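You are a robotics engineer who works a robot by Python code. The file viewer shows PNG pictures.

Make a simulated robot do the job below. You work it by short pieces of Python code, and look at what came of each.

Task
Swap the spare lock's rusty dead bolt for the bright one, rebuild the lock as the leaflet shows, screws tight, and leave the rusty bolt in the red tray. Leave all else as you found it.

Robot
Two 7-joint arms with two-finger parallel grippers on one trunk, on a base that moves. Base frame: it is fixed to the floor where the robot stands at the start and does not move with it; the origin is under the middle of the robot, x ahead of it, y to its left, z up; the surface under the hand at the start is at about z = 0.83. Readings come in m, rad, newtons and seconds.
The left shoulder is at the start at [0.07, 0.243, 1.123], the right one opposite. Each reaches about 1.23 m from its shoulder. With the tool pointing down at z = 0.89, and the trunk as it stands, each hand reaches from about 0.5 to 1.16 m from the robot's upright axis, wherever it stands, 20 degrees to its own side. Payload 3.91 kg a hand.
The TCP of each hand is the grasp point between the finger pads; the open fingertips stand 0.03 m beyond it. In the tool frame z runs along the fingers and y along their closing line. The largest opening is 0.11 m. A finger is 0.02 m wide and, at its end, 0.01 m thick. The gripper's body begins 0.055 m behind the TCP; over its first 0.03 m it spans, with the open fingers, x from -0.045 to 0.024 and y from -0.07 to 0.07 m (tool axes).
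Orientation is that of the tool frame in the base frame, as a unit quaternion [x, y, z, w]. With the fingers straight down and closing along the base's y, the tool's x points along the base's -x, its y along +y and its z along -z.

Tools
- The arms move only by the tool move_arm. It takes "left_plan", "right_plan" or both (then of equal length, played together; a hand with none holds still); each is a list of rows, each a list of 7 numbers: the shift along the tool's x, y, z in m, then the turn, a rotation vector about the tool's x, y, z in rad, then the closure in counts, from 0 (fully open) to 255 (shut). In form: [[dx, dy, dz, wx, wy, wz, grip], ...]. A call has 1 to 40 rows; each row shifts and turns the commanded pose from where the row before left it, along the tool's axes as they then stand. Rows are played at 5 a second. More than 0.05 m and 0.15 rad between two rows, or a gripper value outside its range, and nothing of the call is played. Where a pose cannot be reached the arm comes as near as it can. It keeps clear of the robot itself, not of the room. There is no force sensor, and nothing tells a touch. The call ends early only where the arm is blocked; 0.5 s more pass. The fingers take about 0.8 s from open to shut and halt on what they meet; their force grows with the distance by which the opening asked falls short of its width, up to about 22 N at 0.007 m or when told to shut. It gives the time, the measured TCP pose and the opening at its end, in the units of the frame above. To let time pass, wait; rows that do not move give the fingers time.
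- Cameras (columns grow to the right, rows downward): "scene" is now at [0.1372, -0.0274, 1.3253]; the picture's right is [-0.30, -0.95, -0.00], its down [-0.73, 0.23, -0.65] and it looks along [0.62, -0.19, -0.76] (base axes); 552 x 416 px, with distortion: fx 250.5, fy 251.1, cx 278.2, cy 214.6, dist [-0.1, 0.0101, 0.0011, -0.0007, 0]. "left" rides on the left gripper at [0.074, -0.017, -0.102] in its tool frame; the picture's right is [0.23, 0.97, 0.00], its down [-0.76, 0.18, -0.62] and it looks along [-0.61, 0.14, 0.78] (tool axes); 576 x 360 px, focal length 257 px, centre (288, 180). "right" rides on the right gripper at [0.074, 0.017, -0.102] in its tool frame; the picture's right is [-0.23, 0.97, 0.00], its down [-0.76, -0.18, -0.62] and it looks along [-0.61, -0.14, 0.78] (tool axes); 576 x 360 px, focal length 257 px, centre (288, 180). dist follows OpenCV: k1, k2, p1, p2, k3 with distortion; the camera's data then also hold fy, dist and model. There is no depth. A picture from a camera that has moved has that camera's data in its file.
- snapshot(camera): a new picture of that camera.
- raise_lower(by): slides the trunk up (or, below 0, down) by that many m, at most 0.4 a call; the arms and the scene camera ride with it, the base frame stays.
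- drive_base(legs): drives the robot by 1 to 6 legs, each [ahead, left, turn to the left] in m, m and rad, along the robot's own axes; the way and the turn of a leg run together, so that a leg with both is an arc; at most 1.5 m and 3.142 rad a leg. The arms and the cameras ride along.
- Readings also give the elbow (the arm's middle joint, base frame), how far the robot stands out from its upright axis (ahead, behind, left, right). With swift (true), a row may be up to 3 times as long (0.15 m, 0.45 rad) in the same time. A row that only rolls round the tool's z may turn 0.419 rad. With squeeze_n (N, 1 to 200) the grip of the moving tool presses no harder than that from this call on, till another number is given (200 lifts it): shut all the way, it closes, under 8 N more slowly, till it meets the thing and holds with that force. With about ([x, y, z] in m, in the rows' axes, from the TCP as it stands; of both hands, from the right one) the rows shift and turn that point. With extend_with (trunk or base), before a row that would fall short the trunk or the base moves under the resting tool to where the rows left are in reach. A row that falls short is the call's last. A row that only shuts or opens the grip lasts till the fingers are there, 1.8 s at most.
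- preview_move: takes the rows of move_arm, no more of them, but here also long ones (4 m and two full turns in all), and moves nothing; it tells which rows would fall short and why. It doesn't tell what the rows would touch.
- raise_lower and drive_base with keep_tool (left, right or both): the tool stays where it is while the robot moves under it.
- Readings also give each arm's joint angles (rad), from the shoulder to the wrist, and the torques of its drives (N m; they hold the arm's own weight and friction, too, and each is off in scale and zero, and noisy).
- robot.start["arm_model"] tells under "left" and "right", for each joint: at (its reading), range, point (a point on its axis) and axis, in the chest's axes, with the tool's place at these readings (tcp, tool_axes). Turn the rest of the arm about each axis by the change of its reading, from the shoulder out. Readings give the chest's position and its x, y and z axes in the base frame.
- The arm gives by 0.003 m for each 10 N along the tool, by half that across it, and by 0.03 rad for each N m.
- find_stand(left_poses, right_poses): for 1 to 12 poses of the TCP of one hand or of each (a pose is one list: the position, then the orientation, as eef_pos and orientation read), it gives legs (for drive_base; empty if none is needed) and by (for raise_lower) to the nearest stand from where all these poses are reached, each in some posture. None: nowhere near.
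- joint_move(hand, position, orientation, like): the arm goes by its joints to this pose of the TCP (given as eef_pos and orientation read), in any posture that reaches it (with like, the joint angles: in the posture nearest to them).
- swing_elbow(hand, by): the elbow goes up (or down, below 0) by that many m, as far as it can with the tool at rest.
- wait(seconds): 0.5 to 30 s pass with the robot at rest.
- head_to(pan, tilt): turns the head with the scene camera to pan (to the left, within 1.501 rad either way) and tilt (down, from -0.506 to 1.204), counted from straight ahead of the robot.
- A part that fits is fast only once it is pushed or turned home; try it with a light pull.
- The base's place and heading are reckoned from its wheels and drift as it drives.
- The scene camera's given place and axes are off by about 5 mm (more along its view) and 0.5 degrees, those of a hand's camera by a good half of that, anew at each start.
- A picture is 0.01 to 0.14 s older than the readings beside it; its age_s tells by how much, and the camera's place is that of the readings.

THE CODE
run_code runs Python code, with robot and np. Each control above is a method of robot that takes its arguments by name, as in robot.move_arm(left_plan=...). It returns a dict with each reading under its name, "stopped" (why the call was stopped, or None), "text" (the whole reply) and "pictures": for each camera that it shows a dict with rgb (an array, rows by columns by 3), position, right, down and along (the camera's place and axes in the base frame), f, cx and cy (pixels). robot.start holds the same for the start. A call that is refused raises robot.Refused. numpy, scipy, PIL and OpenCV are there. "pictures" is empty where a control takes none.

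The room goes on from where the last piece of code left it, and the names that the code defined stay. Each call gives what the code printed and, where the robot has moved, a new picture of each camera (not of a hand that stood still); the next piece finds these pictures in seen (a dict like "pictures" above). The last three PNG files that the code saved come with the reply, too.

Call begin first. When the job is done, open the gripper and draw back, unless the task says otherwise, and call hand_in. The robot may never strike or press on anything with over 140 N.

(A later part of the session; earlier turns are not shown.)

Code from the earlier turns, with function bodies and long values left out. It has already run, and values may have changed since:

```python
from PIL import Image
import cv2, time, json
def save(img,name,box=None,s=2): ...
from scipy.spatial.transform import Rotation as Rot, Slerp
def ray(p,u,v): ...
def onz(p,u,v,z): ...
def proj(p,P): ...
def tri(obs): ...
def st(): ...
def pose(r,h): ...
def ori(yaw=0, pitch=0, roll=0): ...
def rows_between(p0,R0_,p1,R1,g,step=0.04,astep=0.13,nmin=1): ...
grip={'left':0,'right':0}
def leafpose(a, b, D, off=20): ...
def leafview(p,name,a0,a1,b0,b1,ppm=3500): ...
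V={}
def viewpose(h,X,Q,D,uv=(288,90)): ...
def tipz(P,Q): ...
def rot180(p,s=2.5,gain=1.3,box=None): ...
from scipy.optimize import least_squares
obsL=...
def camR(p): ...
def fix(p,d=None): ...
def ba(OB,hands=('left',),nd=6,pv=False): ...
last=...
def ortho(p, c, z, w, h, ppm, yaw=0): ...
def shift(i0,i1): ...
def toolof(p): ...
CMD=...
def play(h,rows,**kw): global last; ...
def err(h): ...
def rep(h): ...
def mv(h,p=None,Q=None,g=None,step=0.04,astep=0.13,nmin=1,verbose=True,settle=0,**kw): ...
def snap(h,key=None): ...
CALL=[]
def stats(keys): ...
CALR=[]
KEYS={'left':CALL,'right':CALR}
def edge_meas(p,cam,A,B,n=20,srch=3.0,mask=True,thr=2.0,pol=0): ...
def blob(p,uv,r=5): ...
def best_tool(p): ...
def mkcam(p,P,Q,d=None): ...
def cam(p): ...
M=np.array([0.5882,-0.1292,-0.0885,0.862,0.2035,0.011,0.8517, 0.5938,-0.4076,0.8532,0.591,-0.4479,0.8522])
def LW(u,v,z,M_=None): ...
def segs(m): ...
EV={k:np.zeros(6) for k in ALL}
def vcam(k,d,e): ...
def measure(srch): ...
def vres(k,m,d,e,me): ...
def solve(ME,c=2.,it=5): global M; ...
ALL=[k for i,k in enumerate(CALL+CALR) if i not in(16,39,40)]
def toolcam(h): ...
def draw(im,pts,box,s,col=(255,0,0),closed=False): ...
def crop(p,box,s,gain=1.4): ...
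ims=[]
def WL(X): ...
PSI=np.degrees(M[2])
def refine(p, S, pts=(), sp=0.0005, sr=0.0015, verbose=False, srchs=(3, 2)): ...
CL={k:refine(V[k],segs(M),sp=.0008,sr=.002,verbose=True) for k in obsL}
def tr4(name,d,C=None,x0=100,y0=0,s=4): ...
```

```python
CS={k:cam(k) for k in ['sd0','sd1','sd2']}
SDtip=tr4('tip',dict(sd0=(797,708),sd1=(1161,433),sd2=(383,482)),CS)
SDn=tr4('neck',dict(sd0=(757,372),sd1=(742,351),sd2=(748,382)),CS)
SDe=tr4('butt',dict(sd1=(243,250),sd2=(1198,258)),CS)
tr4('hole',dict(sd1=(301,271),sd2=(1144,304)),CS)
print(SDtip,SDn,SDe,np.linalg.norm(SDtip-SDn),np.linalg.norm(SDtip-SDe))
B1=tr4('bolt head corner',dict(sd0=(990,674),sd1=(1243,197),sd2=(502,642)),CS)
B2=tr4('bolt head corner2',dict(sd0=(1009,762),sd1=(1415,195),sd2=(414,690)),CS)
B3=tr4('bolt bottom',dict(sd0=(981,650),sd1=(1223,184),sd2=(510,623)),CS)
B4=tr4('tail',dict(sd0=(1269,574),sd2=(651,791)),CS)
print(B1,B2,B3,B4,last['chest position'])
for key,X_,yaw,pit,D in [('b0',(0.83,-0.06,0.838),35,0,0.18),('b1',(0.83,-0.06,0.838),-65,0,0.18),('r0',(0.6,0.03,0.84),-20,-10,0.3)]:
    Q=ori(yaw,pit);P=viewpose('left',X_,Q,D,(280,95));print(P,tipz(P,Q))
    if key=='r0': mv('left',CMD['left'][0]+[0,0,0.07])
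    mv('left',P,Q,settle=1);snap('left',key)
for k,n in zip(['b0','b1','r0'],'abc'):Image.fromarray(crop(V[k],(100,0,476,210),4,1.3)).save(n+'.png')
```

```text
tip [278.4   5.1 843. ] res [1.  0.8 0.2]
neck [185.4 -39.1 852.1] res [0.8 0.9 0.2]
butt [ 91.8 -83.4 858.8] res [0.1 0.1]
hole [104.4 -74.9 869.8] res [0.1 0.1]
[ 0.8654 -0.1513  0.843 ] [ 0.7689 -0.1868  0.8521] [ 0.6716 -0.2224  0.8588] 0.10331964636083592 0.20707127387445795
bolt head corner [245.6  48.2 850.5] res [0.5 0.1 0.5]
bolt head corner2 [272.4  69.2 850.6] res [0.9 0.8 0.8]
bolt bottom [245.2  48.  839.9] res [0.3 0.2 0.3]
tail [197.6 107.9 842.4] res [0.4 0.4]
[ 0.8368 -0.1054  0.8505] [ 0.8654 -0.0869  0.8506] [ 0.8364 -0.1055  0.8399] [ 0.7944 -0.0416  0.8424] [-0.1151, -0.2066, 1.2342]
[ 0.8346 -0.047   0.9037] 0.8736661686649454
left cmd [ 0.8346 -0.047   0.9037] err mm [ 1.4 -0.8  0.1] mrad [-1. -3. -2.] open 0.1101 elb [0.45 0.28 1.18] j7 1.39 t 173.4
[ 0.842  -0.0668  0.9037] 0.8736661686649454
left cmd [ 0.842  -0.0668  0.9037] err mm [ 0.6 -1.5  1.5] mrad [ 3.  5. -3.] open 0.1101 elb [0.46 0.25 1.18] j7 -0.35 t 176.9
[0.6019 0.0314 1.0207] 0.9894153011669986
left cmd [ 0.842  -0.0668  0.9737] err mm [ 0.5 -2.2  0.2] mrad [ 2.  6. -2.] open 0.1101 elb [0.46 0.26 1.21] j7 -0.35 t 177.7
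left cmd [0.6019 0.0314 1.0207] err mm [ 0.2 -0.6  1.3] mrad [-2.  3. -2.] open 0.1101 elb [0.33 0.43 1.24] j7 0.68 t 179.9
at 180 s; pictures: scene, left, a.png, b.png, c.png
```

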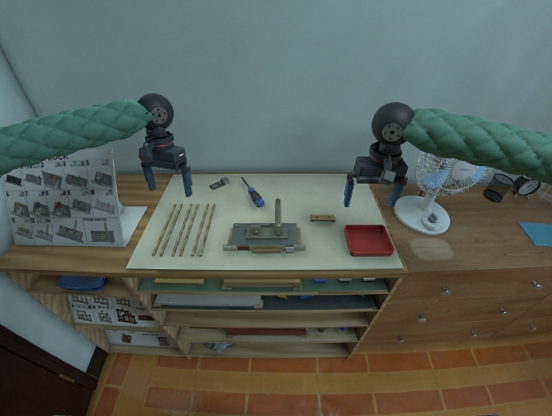

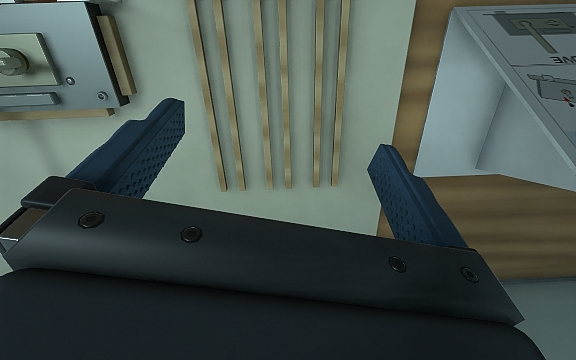

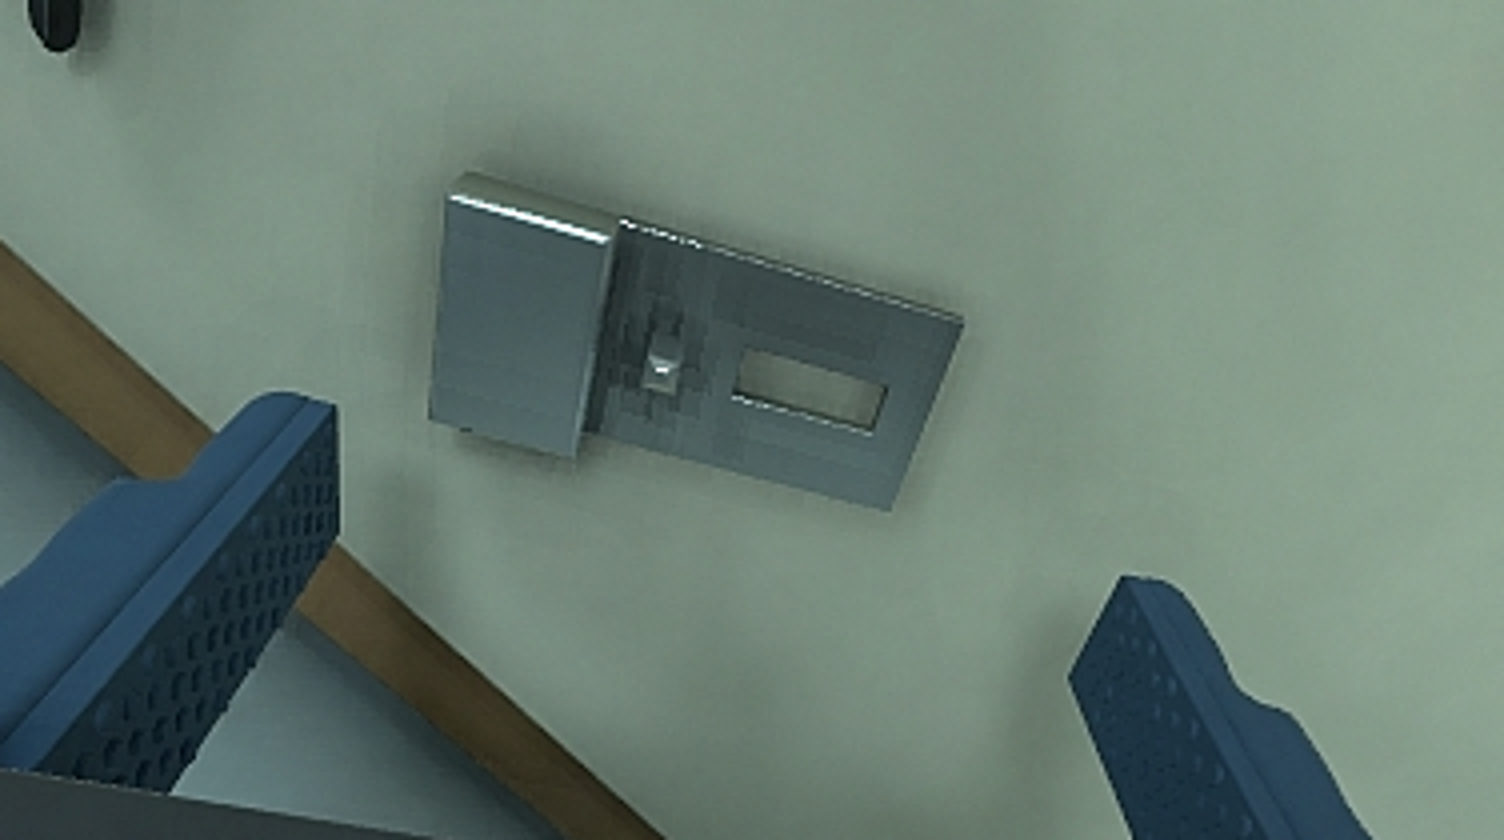

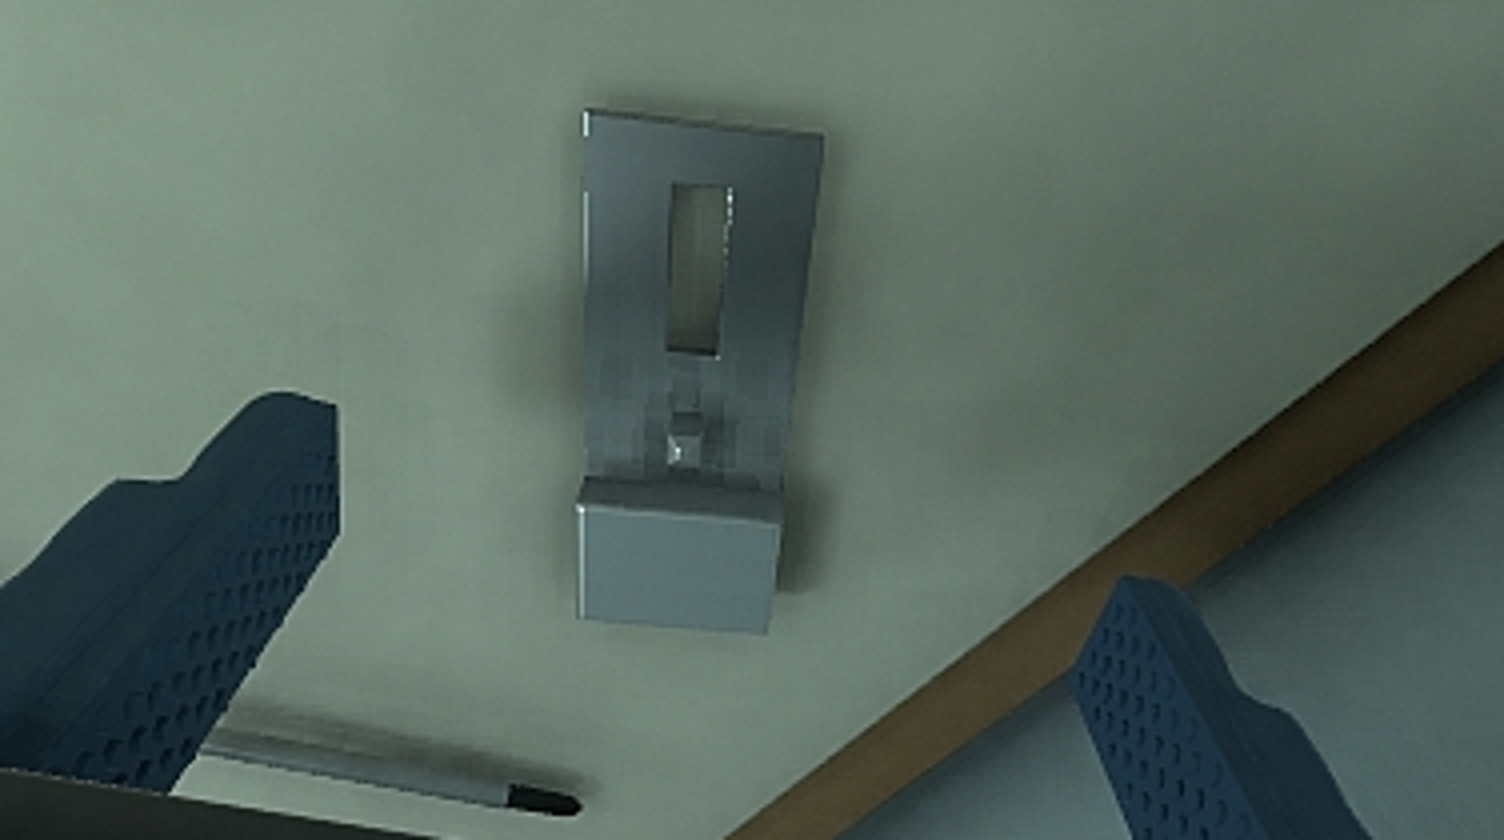

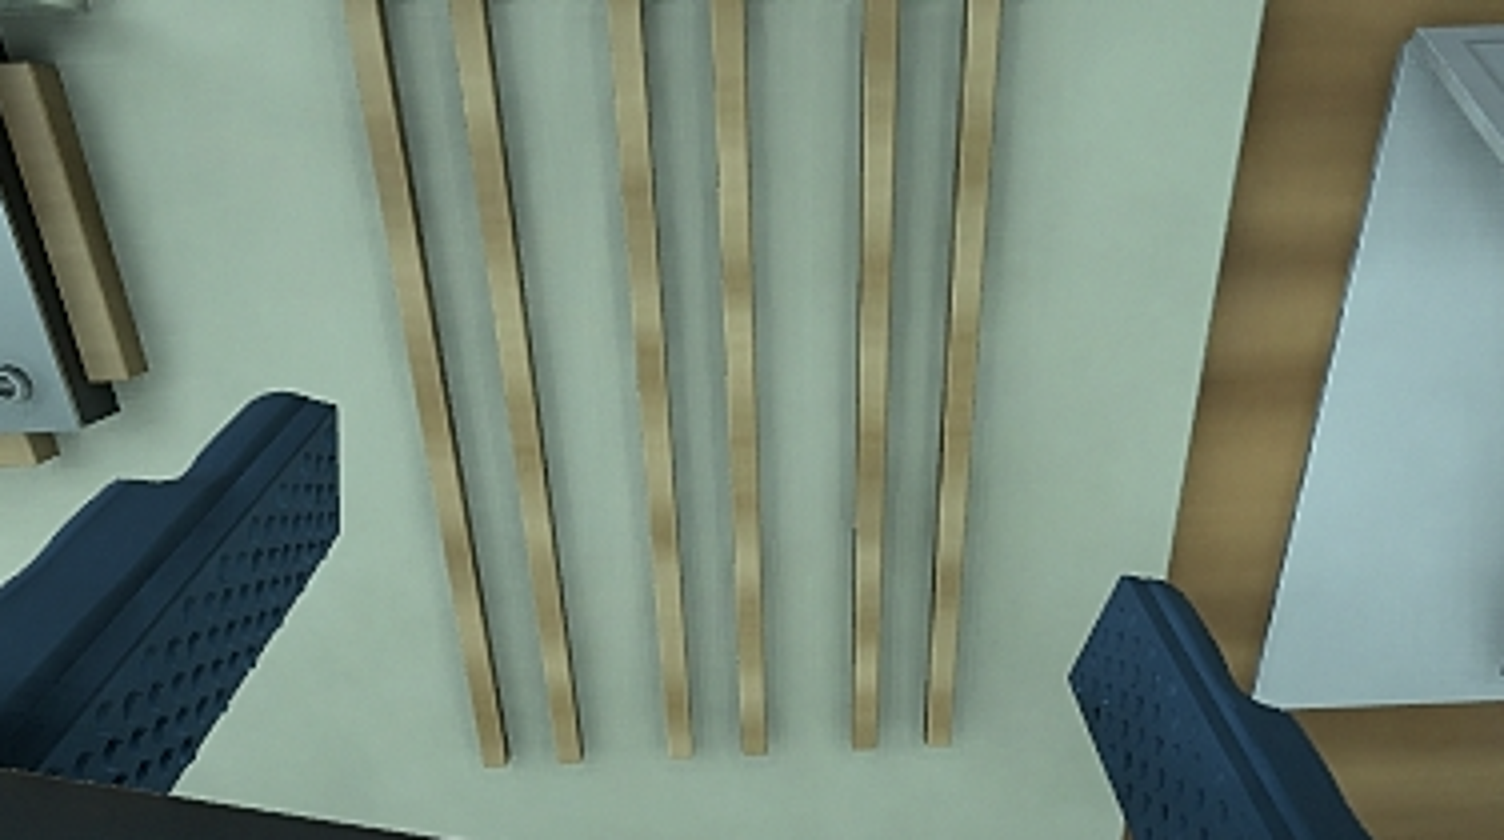

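```python
for k in ['b0','b1','r0']:CS[k]=cam(k)
BP={}
for n,dd in dict(h1=dict(b0=(447,197),b1=(578,619)),h2=dict(b0=(428,417),b1=(768,634)),h3=dict(b0=(611,241),b1=(578,507)),h4=dict(b0=(575,459),b1=(781,523)),t1=dict(b0=(964,323),b1=(584,113)),t2=dict(b0=(890,511),b1=(824,138)),st=dict(b0=(661,373),b1=(683,452)),s1=dict(b0=(733,397),b1=(718,356)),s2=dict(b0=(873,434),b1=(733,187))).items():
    BP[n]=tr4(n,dd,CS)
CS.update(CL)
tr4('rail1 end',dict(l0=(1372,790),l5=(1386,832),l4=(1328,658),r0=(495,767),sd0=(1422,228)),CS)
tr4('rail2 end',dict(l0=(1448,790),l5=(1462,827),l4=(1400,660),r0=(570,763)),CS)
print([ (WL(onz(CS['r0'],100+u/4,v/4,0.8465))*1000).round(1) for u,v in[(495,767),(570,763),(680,758),(756,755),(865,750),(939,747),(363,0),(468,0),(625,0),(729,0),(880,0),(984,0)]])
tr4('nest bottom',dict(l7=(376,85),sd2=(1360,520)),CS)
s=snap('scene');s0=s
im=ortho(s,LW(.08,-.1,0),0.84,0.9,0.6,1600,M[2]).copy()
for u in np.arange(-.2,.36,.05):
    y=int((.3-(u-.08))*1600);im[y,::6]=(255,255,0);cv2.putText(im,'%.2f'%u,(0,y),0,.5,(255,255,0))
for v in np.arange(-.5,.34,.05):
    x=int((.45-(v+.1))*1600);im[::6,x]=(255,255,0);cv2.putText(im,'%.2f'%v,(x,15),0,.5,(255,255,0))
Image.fromarray(im).save('a.png')
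```

```text
h1 [244.8  48.2 852.7] res [0.5 0.5]
h2 [271.8  68.1 850.5] res [0. 0.]
h3 [231.1  65.6 852.6] res [0.1 0.1]
h4 [257.2  86.4 852.8] res [0. 0.]
t1 [197.4 108.7 841.4] res [0.1 0.1]
t2 [223.9 129.6 841.1] res [0.1 0.1]
st [237.6  84.2 851.6] res [0.1 0.1]
s1 [233.6  96.6 841.6] res [0.1 0.1]
s2 [218.8 116.  840.5] res [0. 0.]
rail1 end [114.5  85.6 845.8] res [0.7 0.6 1.3 0.9 0.8]
rail2 end [113.9 110.  846.4] res [0.4 0.5 1.3 0.9]
[array([114.5,  85. , 846.5]), array([114.3, 109.2, 846.5]), array([114.4, 144.8, 846.5]), array([114.6, 169.5, 846.5]), array([114.7, 205. , 846.5]), array([114.8, 229.3, 846.5]), array([-90.1,  85.7, 846.5]), array([-89.4, 109.5, 846.5]), array([-88.5, 145.3, 846.5]), array([-87.8, 169.2, 846.5]), array([-86.9, 204.2, 846.5]), array([-86.2, 228.5, 846.5])]
nest bottom [  9.9 -20.1 839. ] res [0.4 0.4]
at 180 s; pictures: a.png
```

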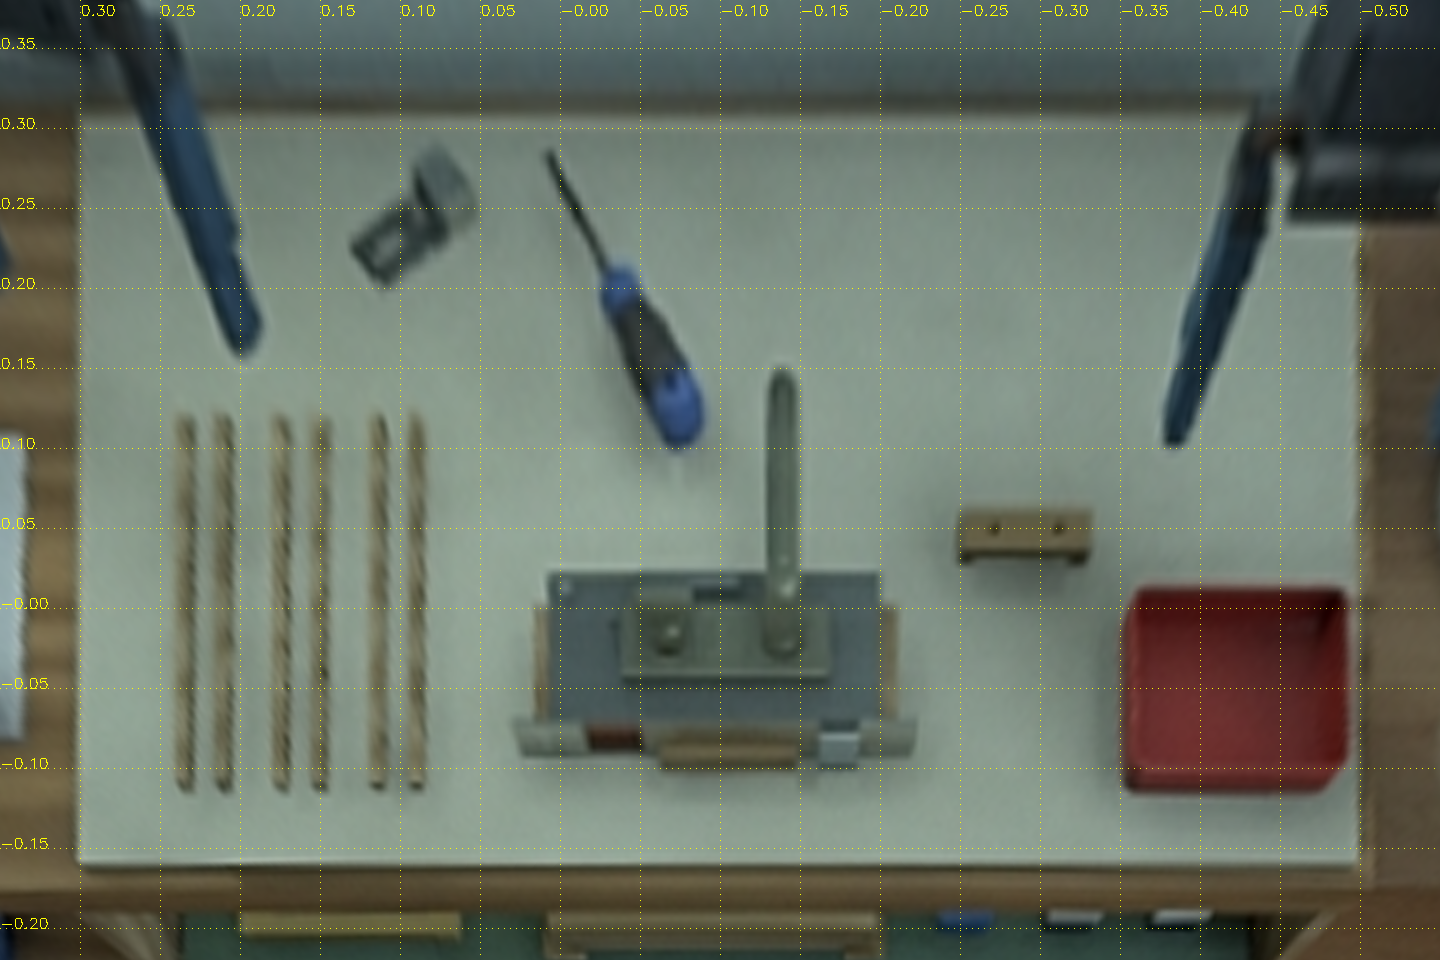

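```python
ZM=0.839
def go(h,P,Q,**kw):
    pv=robot.preview_move(**{h+'_plan':rows_between(*CMD[h],np.array(P,float),Q,grip[h])[:40]})['text']
    if not pv.startswith('every'): raise RuntimeError(pv)
    return mv(h,P,Q,**kw)
Q=ori(PSI-100,45);P=viewpose('left',LW(-.046,-.1,0.88),Q,0.23,(280,125));print(WL(P),tipz(P,Q))
go('left',P+[0,0,0.05],Q);go('left',P,Q,settle=1);p=snap('left','s0')
Image.fromarray(crop(p,(170,40,400,200),6,1.5)).save('a.png')
```

```text
[-0.0294 -0.0089  0.9326] 0.9042746261237874
left cmd [ 0.5577 -0.1371  0.9826] err mm [-0.6  0.4  0.8] mrad [-1.  1. -2.] open 0.1101 elb [0.33 0.42 1.13] j7 -0.91 t 183.2
left cmd [ 0.5577 -0.1371  0.9326] err mm [-1.4 -0.3  1.5] mrad [-1.  2. -0.] open 0.1101 elb [0.33 0.42 1.11] j7 -0.95 t 184.1
at 184 s; pictures: scene, left, a.png
```

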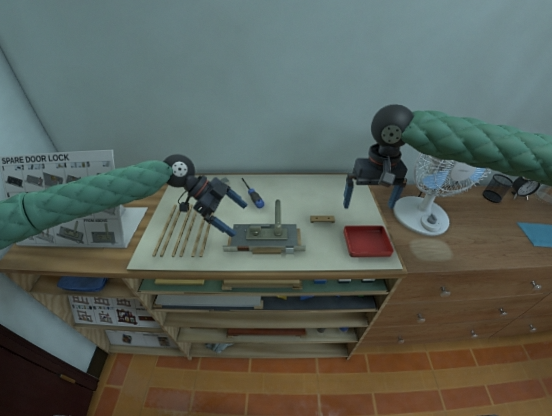

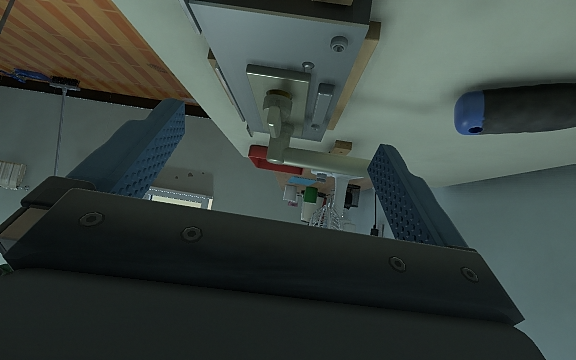

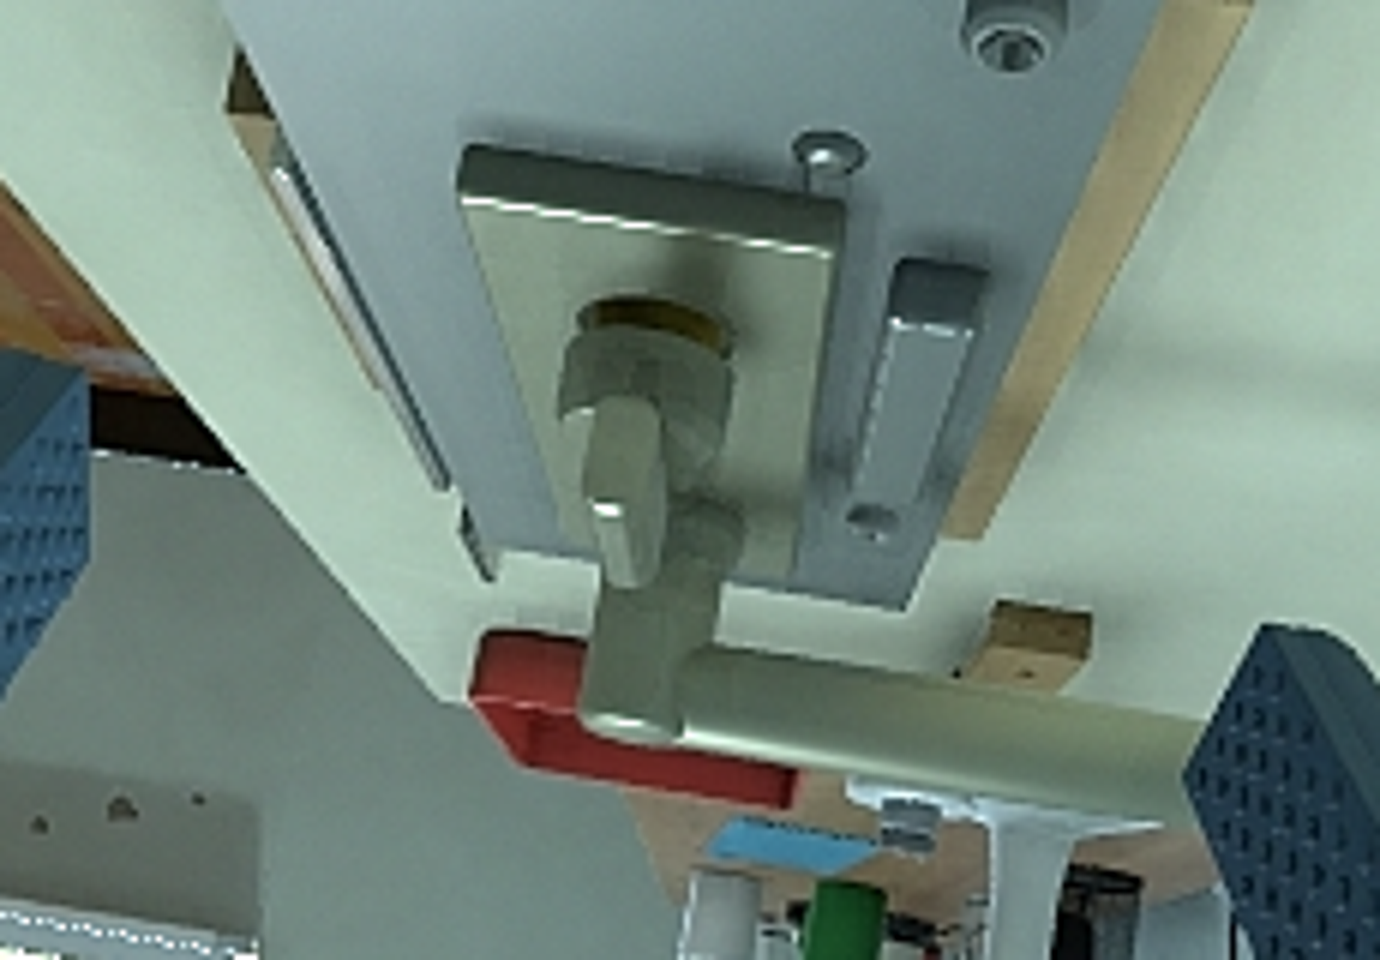

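```python
def planeview(c,O,ex,ey,w,h,ppm,gain=1.5,grid=0.005,lab=(0,0),gcol=(255,255,0)):
    # O centre, ex = picture right, ey = picture up
    a,b=np.meshgrid((np.arange(int(w*ppm))+.5)/ppm-w/2,(np.arange(int(h*ppm))+.5)/ppm-h/2)
    X=np.array(O)+a.reshape(-1,1)*ex-b.reshape(-1,1)*ey
    uv=(proj(c,X)-0.5).astype(np.float32).reshape(a.shape+(2,))
    im=np.clip(cv2.remap(c['rgb'],uv[...,0],uv[...,1],cv2.INTER_CUBIC)*float(gain),0,255).astype(np.uint8)
    if grid:
        sx=lab[2] if len(lab)>2 else 1
        for t in np.arange(np.ceil((lab[0]-w/2)/grid),np.floor((lab[0]+w/2)/grid)+1):
            x=int((sx*(t*grid-lab[0])+w/2)*ppm)
            if 0<=x<im.shape[1]:
                im[::8,x]=gcol
                if t%2==0:cv2.putText(im,'%d'%round(t*grid*1000),(x-12,12),0,.42,gcol)
        for t in np.arange(np.ceil((lab[1]-h/2)/grid),np.floor((lab[1]+h/2)/grid)+1):
            y=int((h/2-(t*grid-lab[1]))*ppm)
            if 0<=y<im.shape[0]:
                im[y,::8]=gcol
                if t%2==0:cv2.putText(im,'%d'%round(t*grid*1000),(0,y+4),0,.42,gcol)
    return im
EU=LW(1,0,0)-LW(0,0,0);EVv=LW(0,1,0)-LW(0,0,0);EZ=np.array([0,0,1.])
def top(c,u,v,z,w,h,ppm,**k): return planeview(c,LW(u,v,z),-EVv,EU,w,h,ppm,lab=(v,u,-1),**k)
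def sideU(c,u,v,z,w,h,ppm,**k): return planeview(c,LW(u,v,z),EU,EZ,w,h,ppm,lab=(u,z,1),**k)   # plane v=const
def sideV(c,u,v,z,w,h,ppm,**k): return planeview(c,LW(u,v,z),-EVv,EZ,w,h,ppm,lab=(v,z,-1),**k)  # plane u=const
def out(ims,name='a.png',ncol=None):
    ncol=ncol or len(ims);H=max(i.shape[0] for i in ims);W=max(i.shape[1] for i in ims)
    ims=[np.pad(i,((0,H-i.shape[0]+2),(0,W-i.shape[1]+2),(0,0))) for i in ims]
    while len(ims)%ncol:ims.append(ims[0]*0)
    Image.fromarray(np.vstack([np.hstack(ims[i:i+ncol]) for i in range(0,len(ims),ncol)])).save(name)
c=refine(V['s0'],segs(M),verbose=True)
out([sideU(c,-.03,-.141,.885,.08,.06,9000),sideU(c,-.03,-.073,.885,.08,.06,9000),top(CL['l5'],-.04,-.141,.901,.08,.06,9000),top(CL['l6'],-.04,-.073,.894,.08,.06,9000)],ncol=2)
out([top(CL['l5'],-.045,-.105,.867,.15,.06,9000),top(CL['l7'],-.045,-.105,.867,.15,.06,9000)],'b.png',1)
```

```text
refine [ 0.2 -0.   0.7 -1.8 -0.3  0.1] n 59 med 0.13
at 184 s; pictures: a.png, b.png
```

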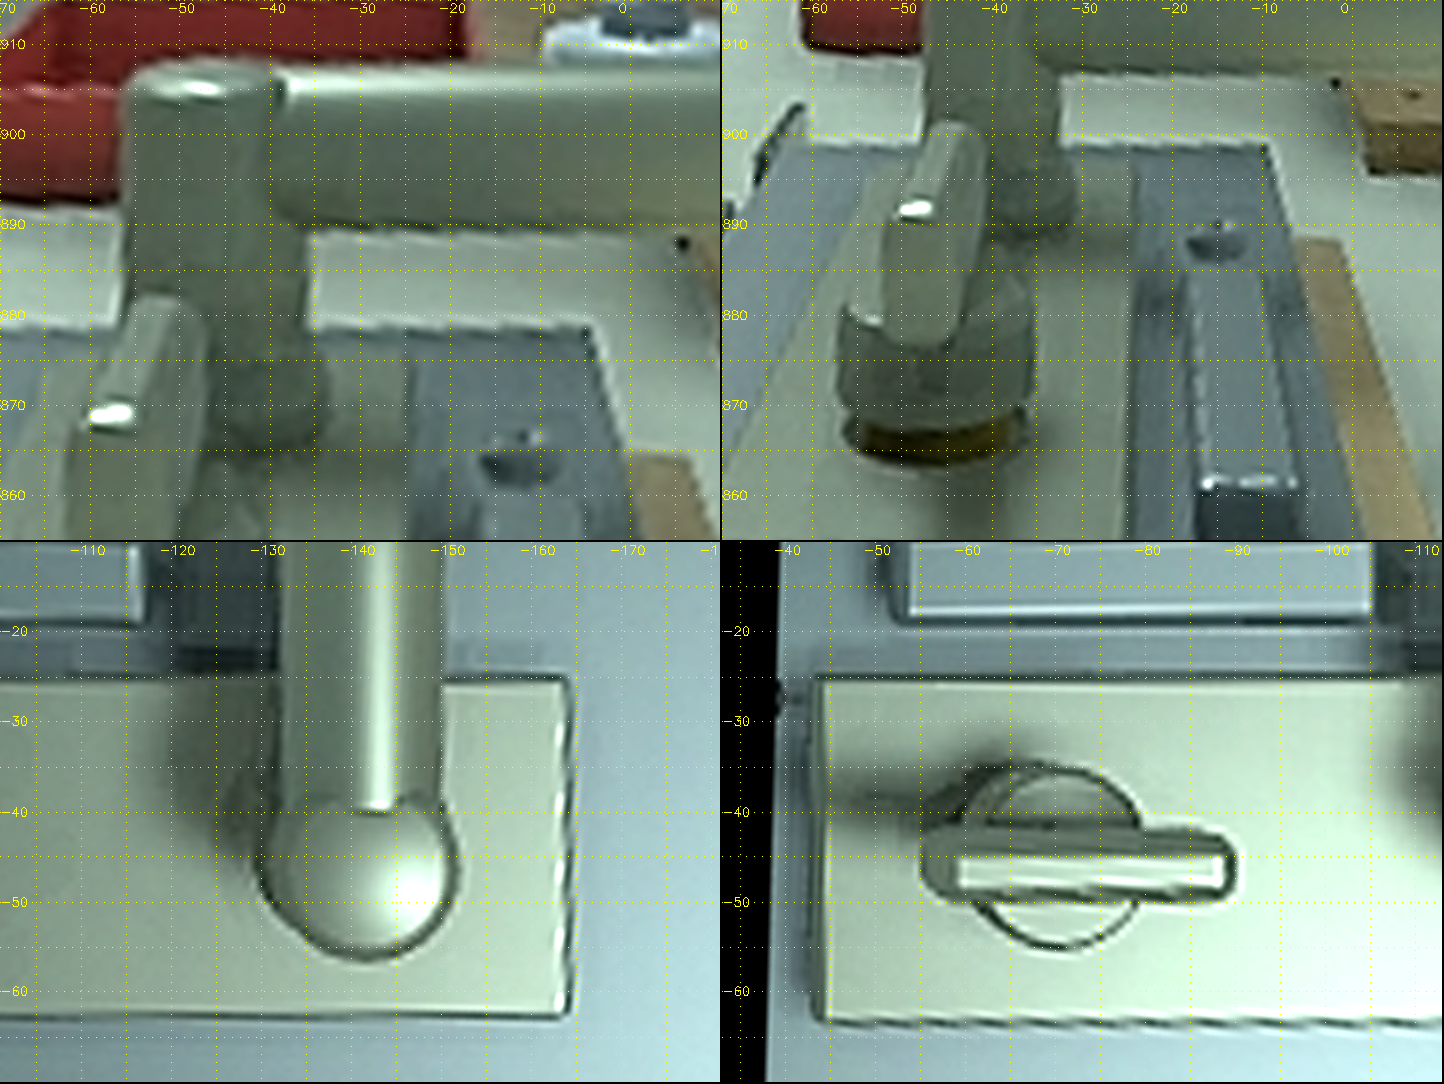

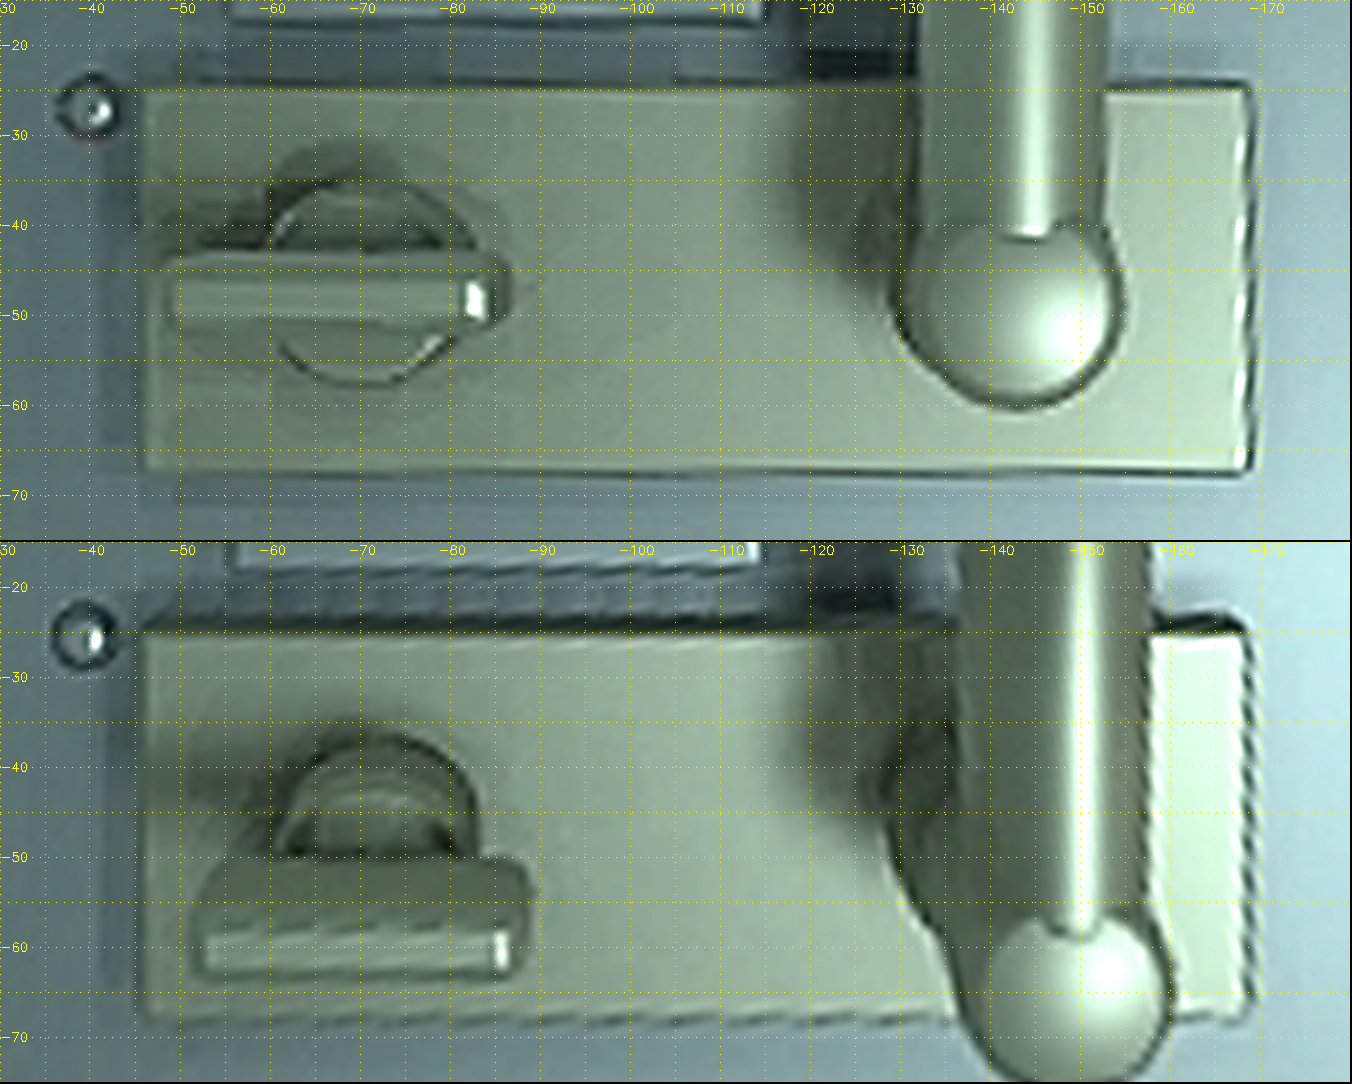

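```python
def G(w): return float(np.clip(255*(1-w/0.11),0,255))
def gset(h,w,n=1,**kw):
    g=G(w) if w is not None else 255
    play(h,[[0,0,0,0,0,0,g]]*n,**kw);print(h,'opening',last[h+'_opening'],last['stopped']);return last[h+'_opening']
Q=ori(PSI-80,45);P=viewpose('left',LW(-.046,-.141,0.875),Q,0.29,(280,125));print(WL(P),tipz(P,Q))
go('left',P,Q)
QD=ori(PSI,0)
HA=(-.046,-.1407)
go('right',LW(*HA,0.99),QD,g=G(0.045))
go('right',LW(*HA,0.95),QD,settle=1)
go('right',LW(*HA,0.910),QD,step=0.01,settle=2)
snap('right','h0r');snap('left','h0l')
cr=cam('h0r');cl=refine(V['h0l'],segs(M),verbose=True)
out([crop(V['h0r'],(180,20,400,210),3.5),sideU(cl,-.04,-.141,.89,.09,.08,8000)])
```

```text
[-0.0756  0.0054  0.9468] 0.9185118849040926
left cmd [ 0.5129 -0.1187  0.9468] err mm [-0.6  0.5  0.7] mrad [ 1. -3. -2.] open 0.1101 elb [0.28 0.47 1.13] j7 -0.43 t 185.2
right cmd [ 0.5291 -0.2668  0.99  ] err mm [-0.7 -0.2 -0.4] mrad [-4.  4. -0.] open 0.0452 elb [ 0.38 -0.75  1.21] j7 1.45 t 187.1
right cmd [ 0.5291 -0.2668  0.95  ] err mm [-0.   2.3  0.8] mrad [-4.  4. -0.] open 0.0452 elb [ 0.37 -0.74  1.19] j7 1.45 t 188.1
right cmd [ 0.5291 -0.2668  0.91  ] err mm [ 0.2  0.1 -0.3] mrad [-4.  6. -0.] open 0.0452 elb [ 0.37 -0.74  1.17] j7 1.44 t 189.5
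refine [-0.2 -1.4  0.5  1.9 -0.5 -0.8] n 60 med 0.36
at 190 s; pictures: scene, right, left, a.png
```

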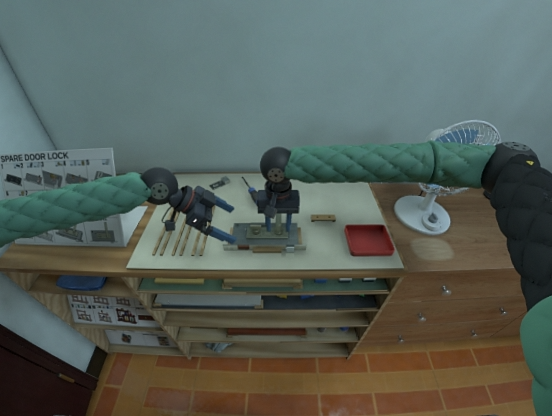

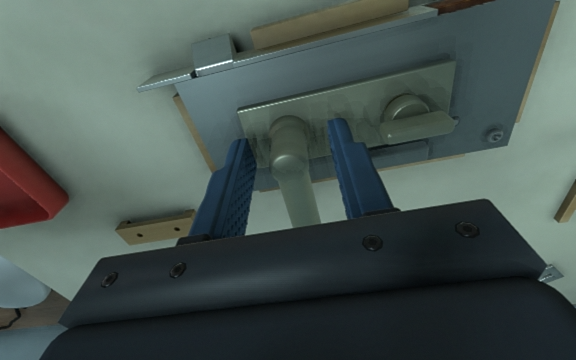

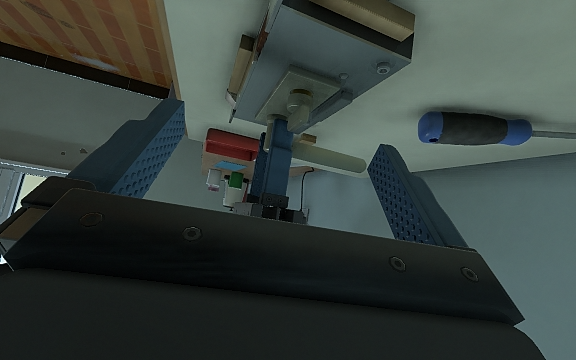

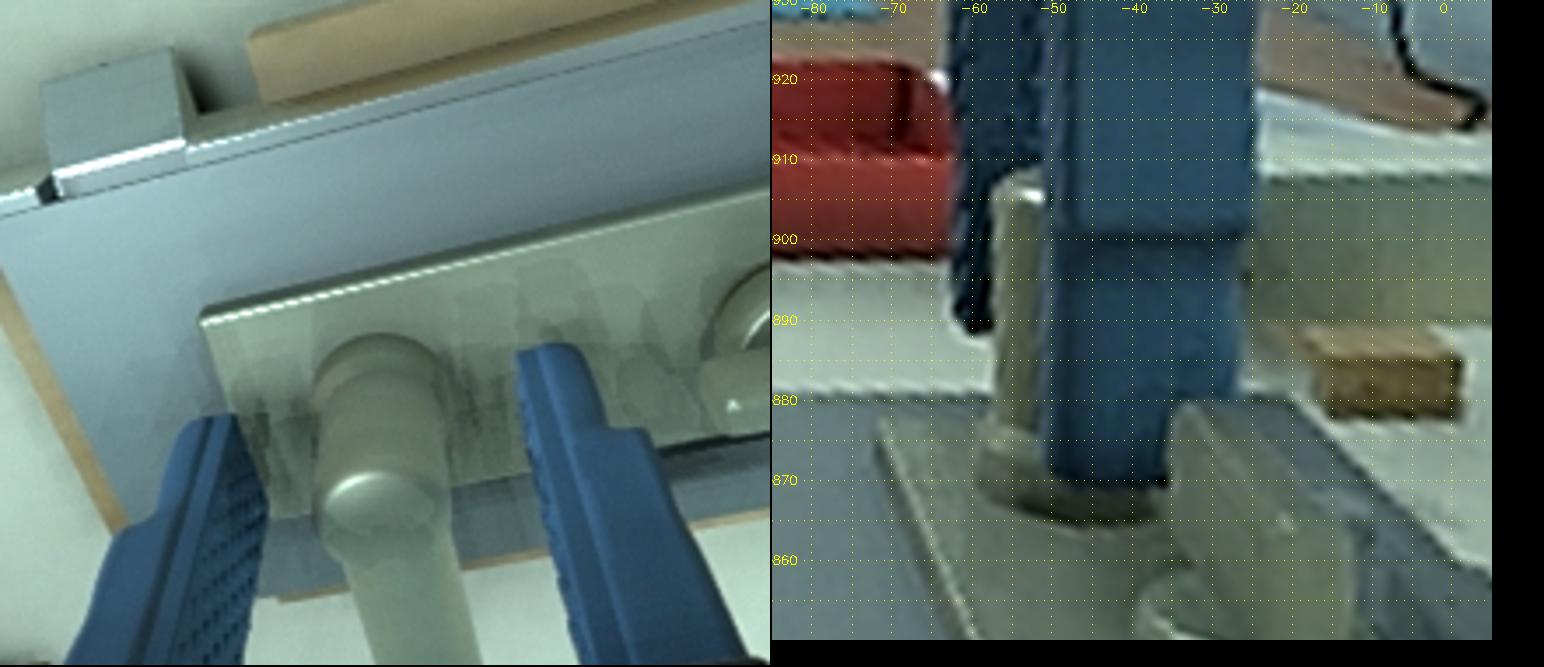

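```python
gset('right',None,2)
snap('right','h1r');TEACH={'handle':(CMD['right'][0].copy(),CMD['right'][1])}
print(last['right_joint torques'])
mv('right',LW(*HA,0.916),QD,step=0.002,settle=1);print(last['right_joint torques'])
snap('right','h2r');snap('left','h2l')
cl=refine(V['h2l'],segs(M),verbose=True)
out([crop(V['h1r'],(200,60,380,210),4),crop(V['h2r'],(200,60,380,210),4),sideU(cl,-.04,-.141,.88,.09,.075,8000)],ncol=2)
```

```text
right opening 0.0207 None
[33.24, -1.14, 16.9, 3.52, -0.01, 0.17, -0.36]
right cmd [ 0.5291 -0.2668  0.916 ] err mm [-0.9 -0.3  0. ] mrad [-4. -2. -2.] open 0.0207 elb [ 0.37 -0.74  1.17] j7 1.45 t 191.6
[33.37, -1.15, 17.76, 3.33, 0.05, 0.01, -0.28]
refine [-0.3 -1.4  0.4  2.  -0.8 -0.9] n 61 med 0.36
at 192 s; pictures: scene, right, a.png
```

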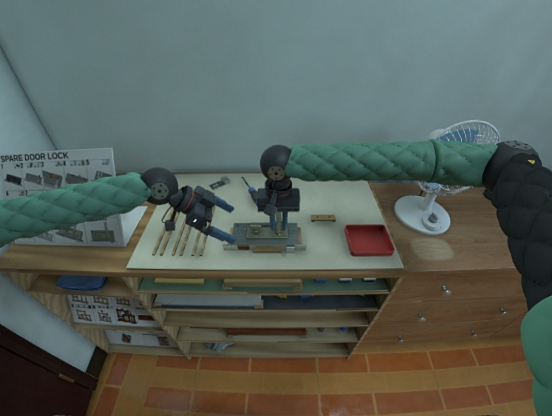

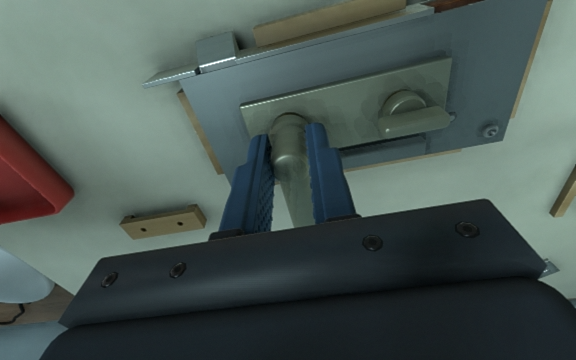

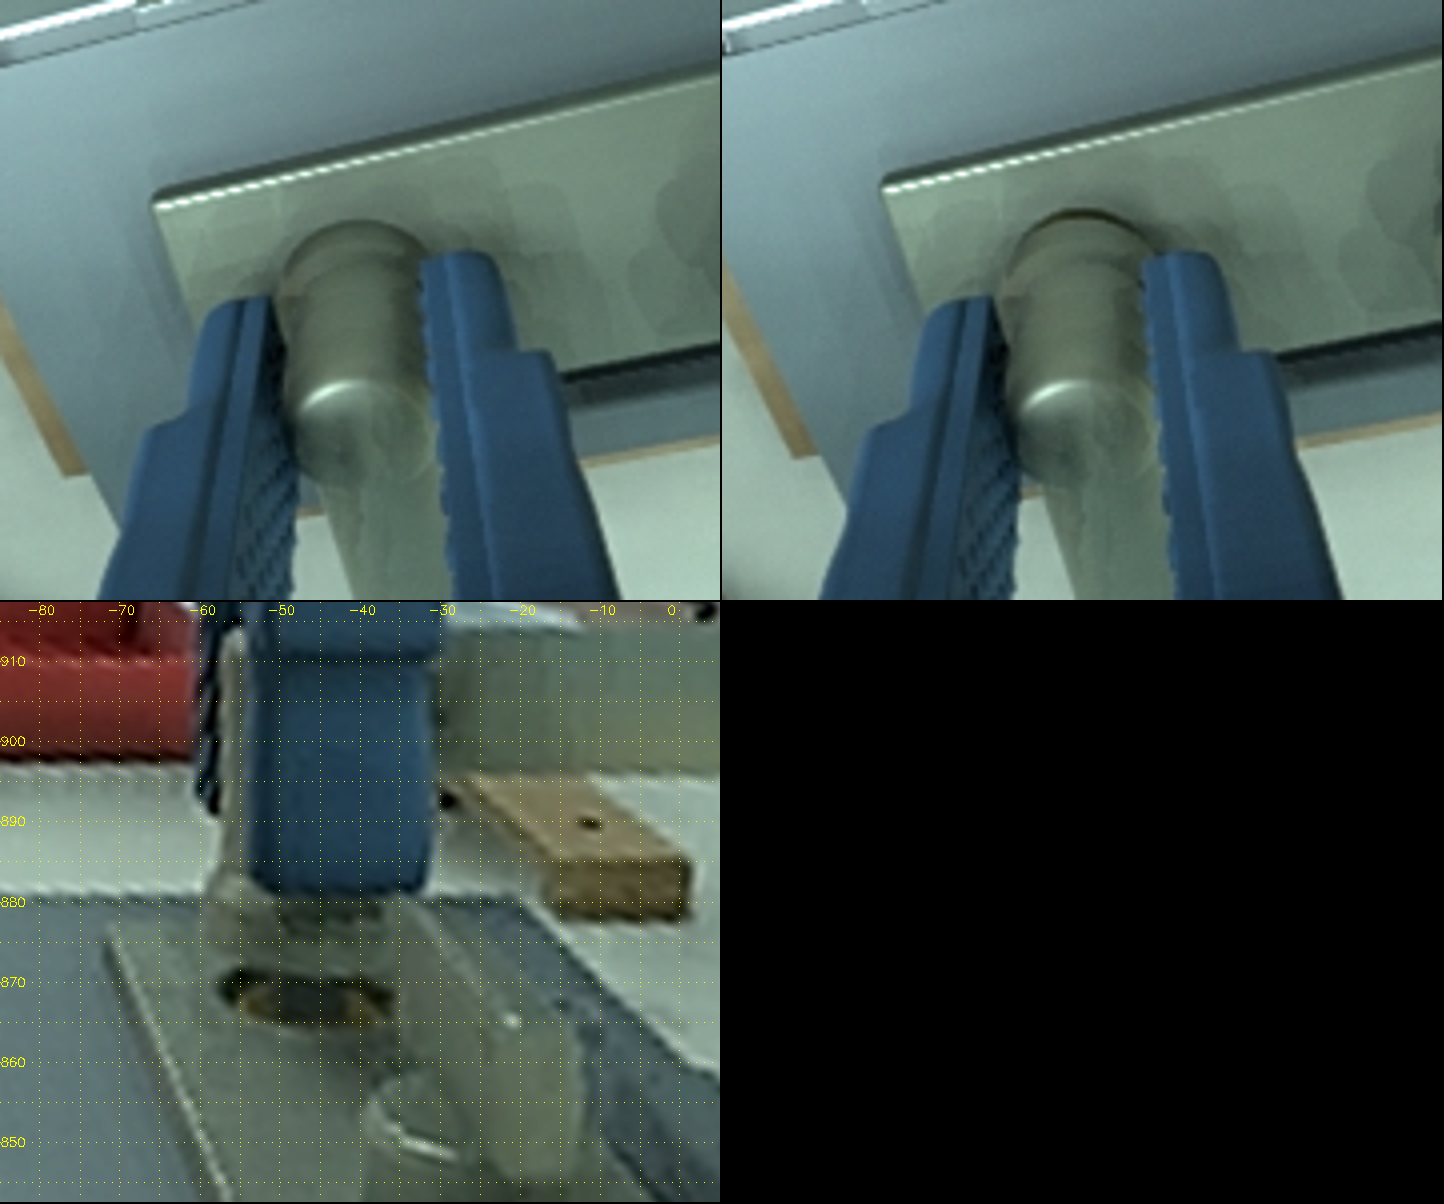

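```python
mv('right',LW(*HA,0.945),QD,step=0.003,settle=1);print(last['right_joint torques'])
snap('right','h3r');snap('left','h3l')
cl=refine(V['h3l'],segs(M),verbose=True)
out([crop(V['h3r'],(200,60,380,210),4),sideU(cl,-.04,-.141,.895,.09,.09,8000)],ncol=2)
```

```text
right cmd [ 0.5291 -0.2668  0.945 ] err mm [-1.1 -0.4 -0.2] mrad [-4. -2. -2.] open 0.0207 elb [ 0.37 -0.74  1.19] j7 1.45 t 193.9
[33.55, -1.11, 18.02, 3.24, -0.08, -0.09, -0.32]
refine [-0.3 -1.4  0.3  1.9 -0.6 -0.6] n 61 med 0.32
at 194 s; pictures: scene, right, a.png
```

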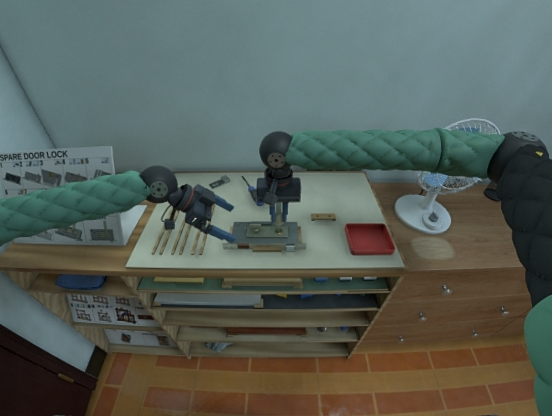

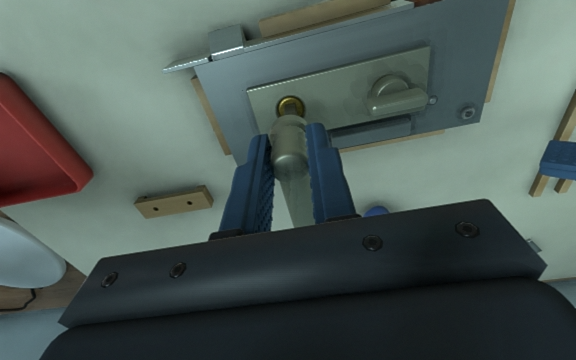

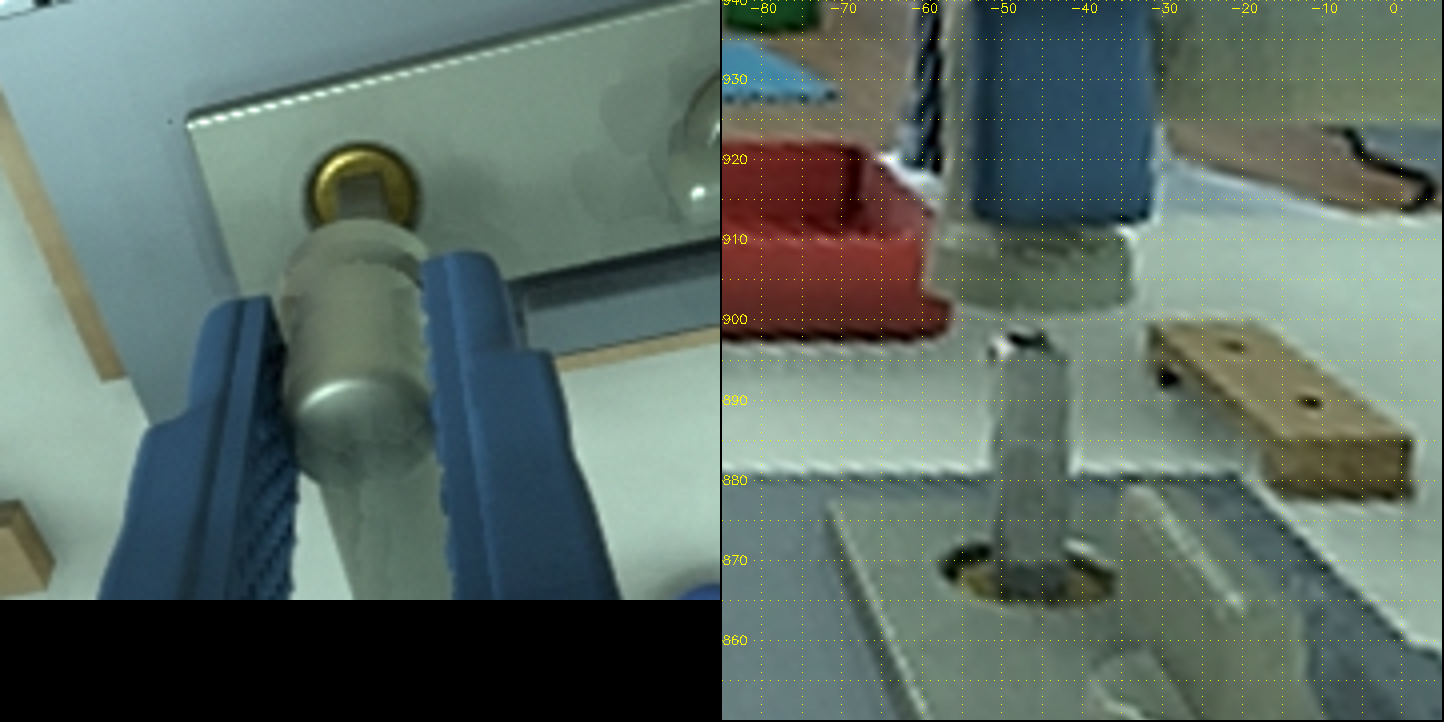

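```python
out([sideU(cl,.008,-.1407,.92,.15,.06,9500),top(cam('l5') if 0 else CL['l5'],.05,-.141,.8985,.05,.06,9000)],ncol=1)
```

```text
at 194 s; pictures: a.png
```

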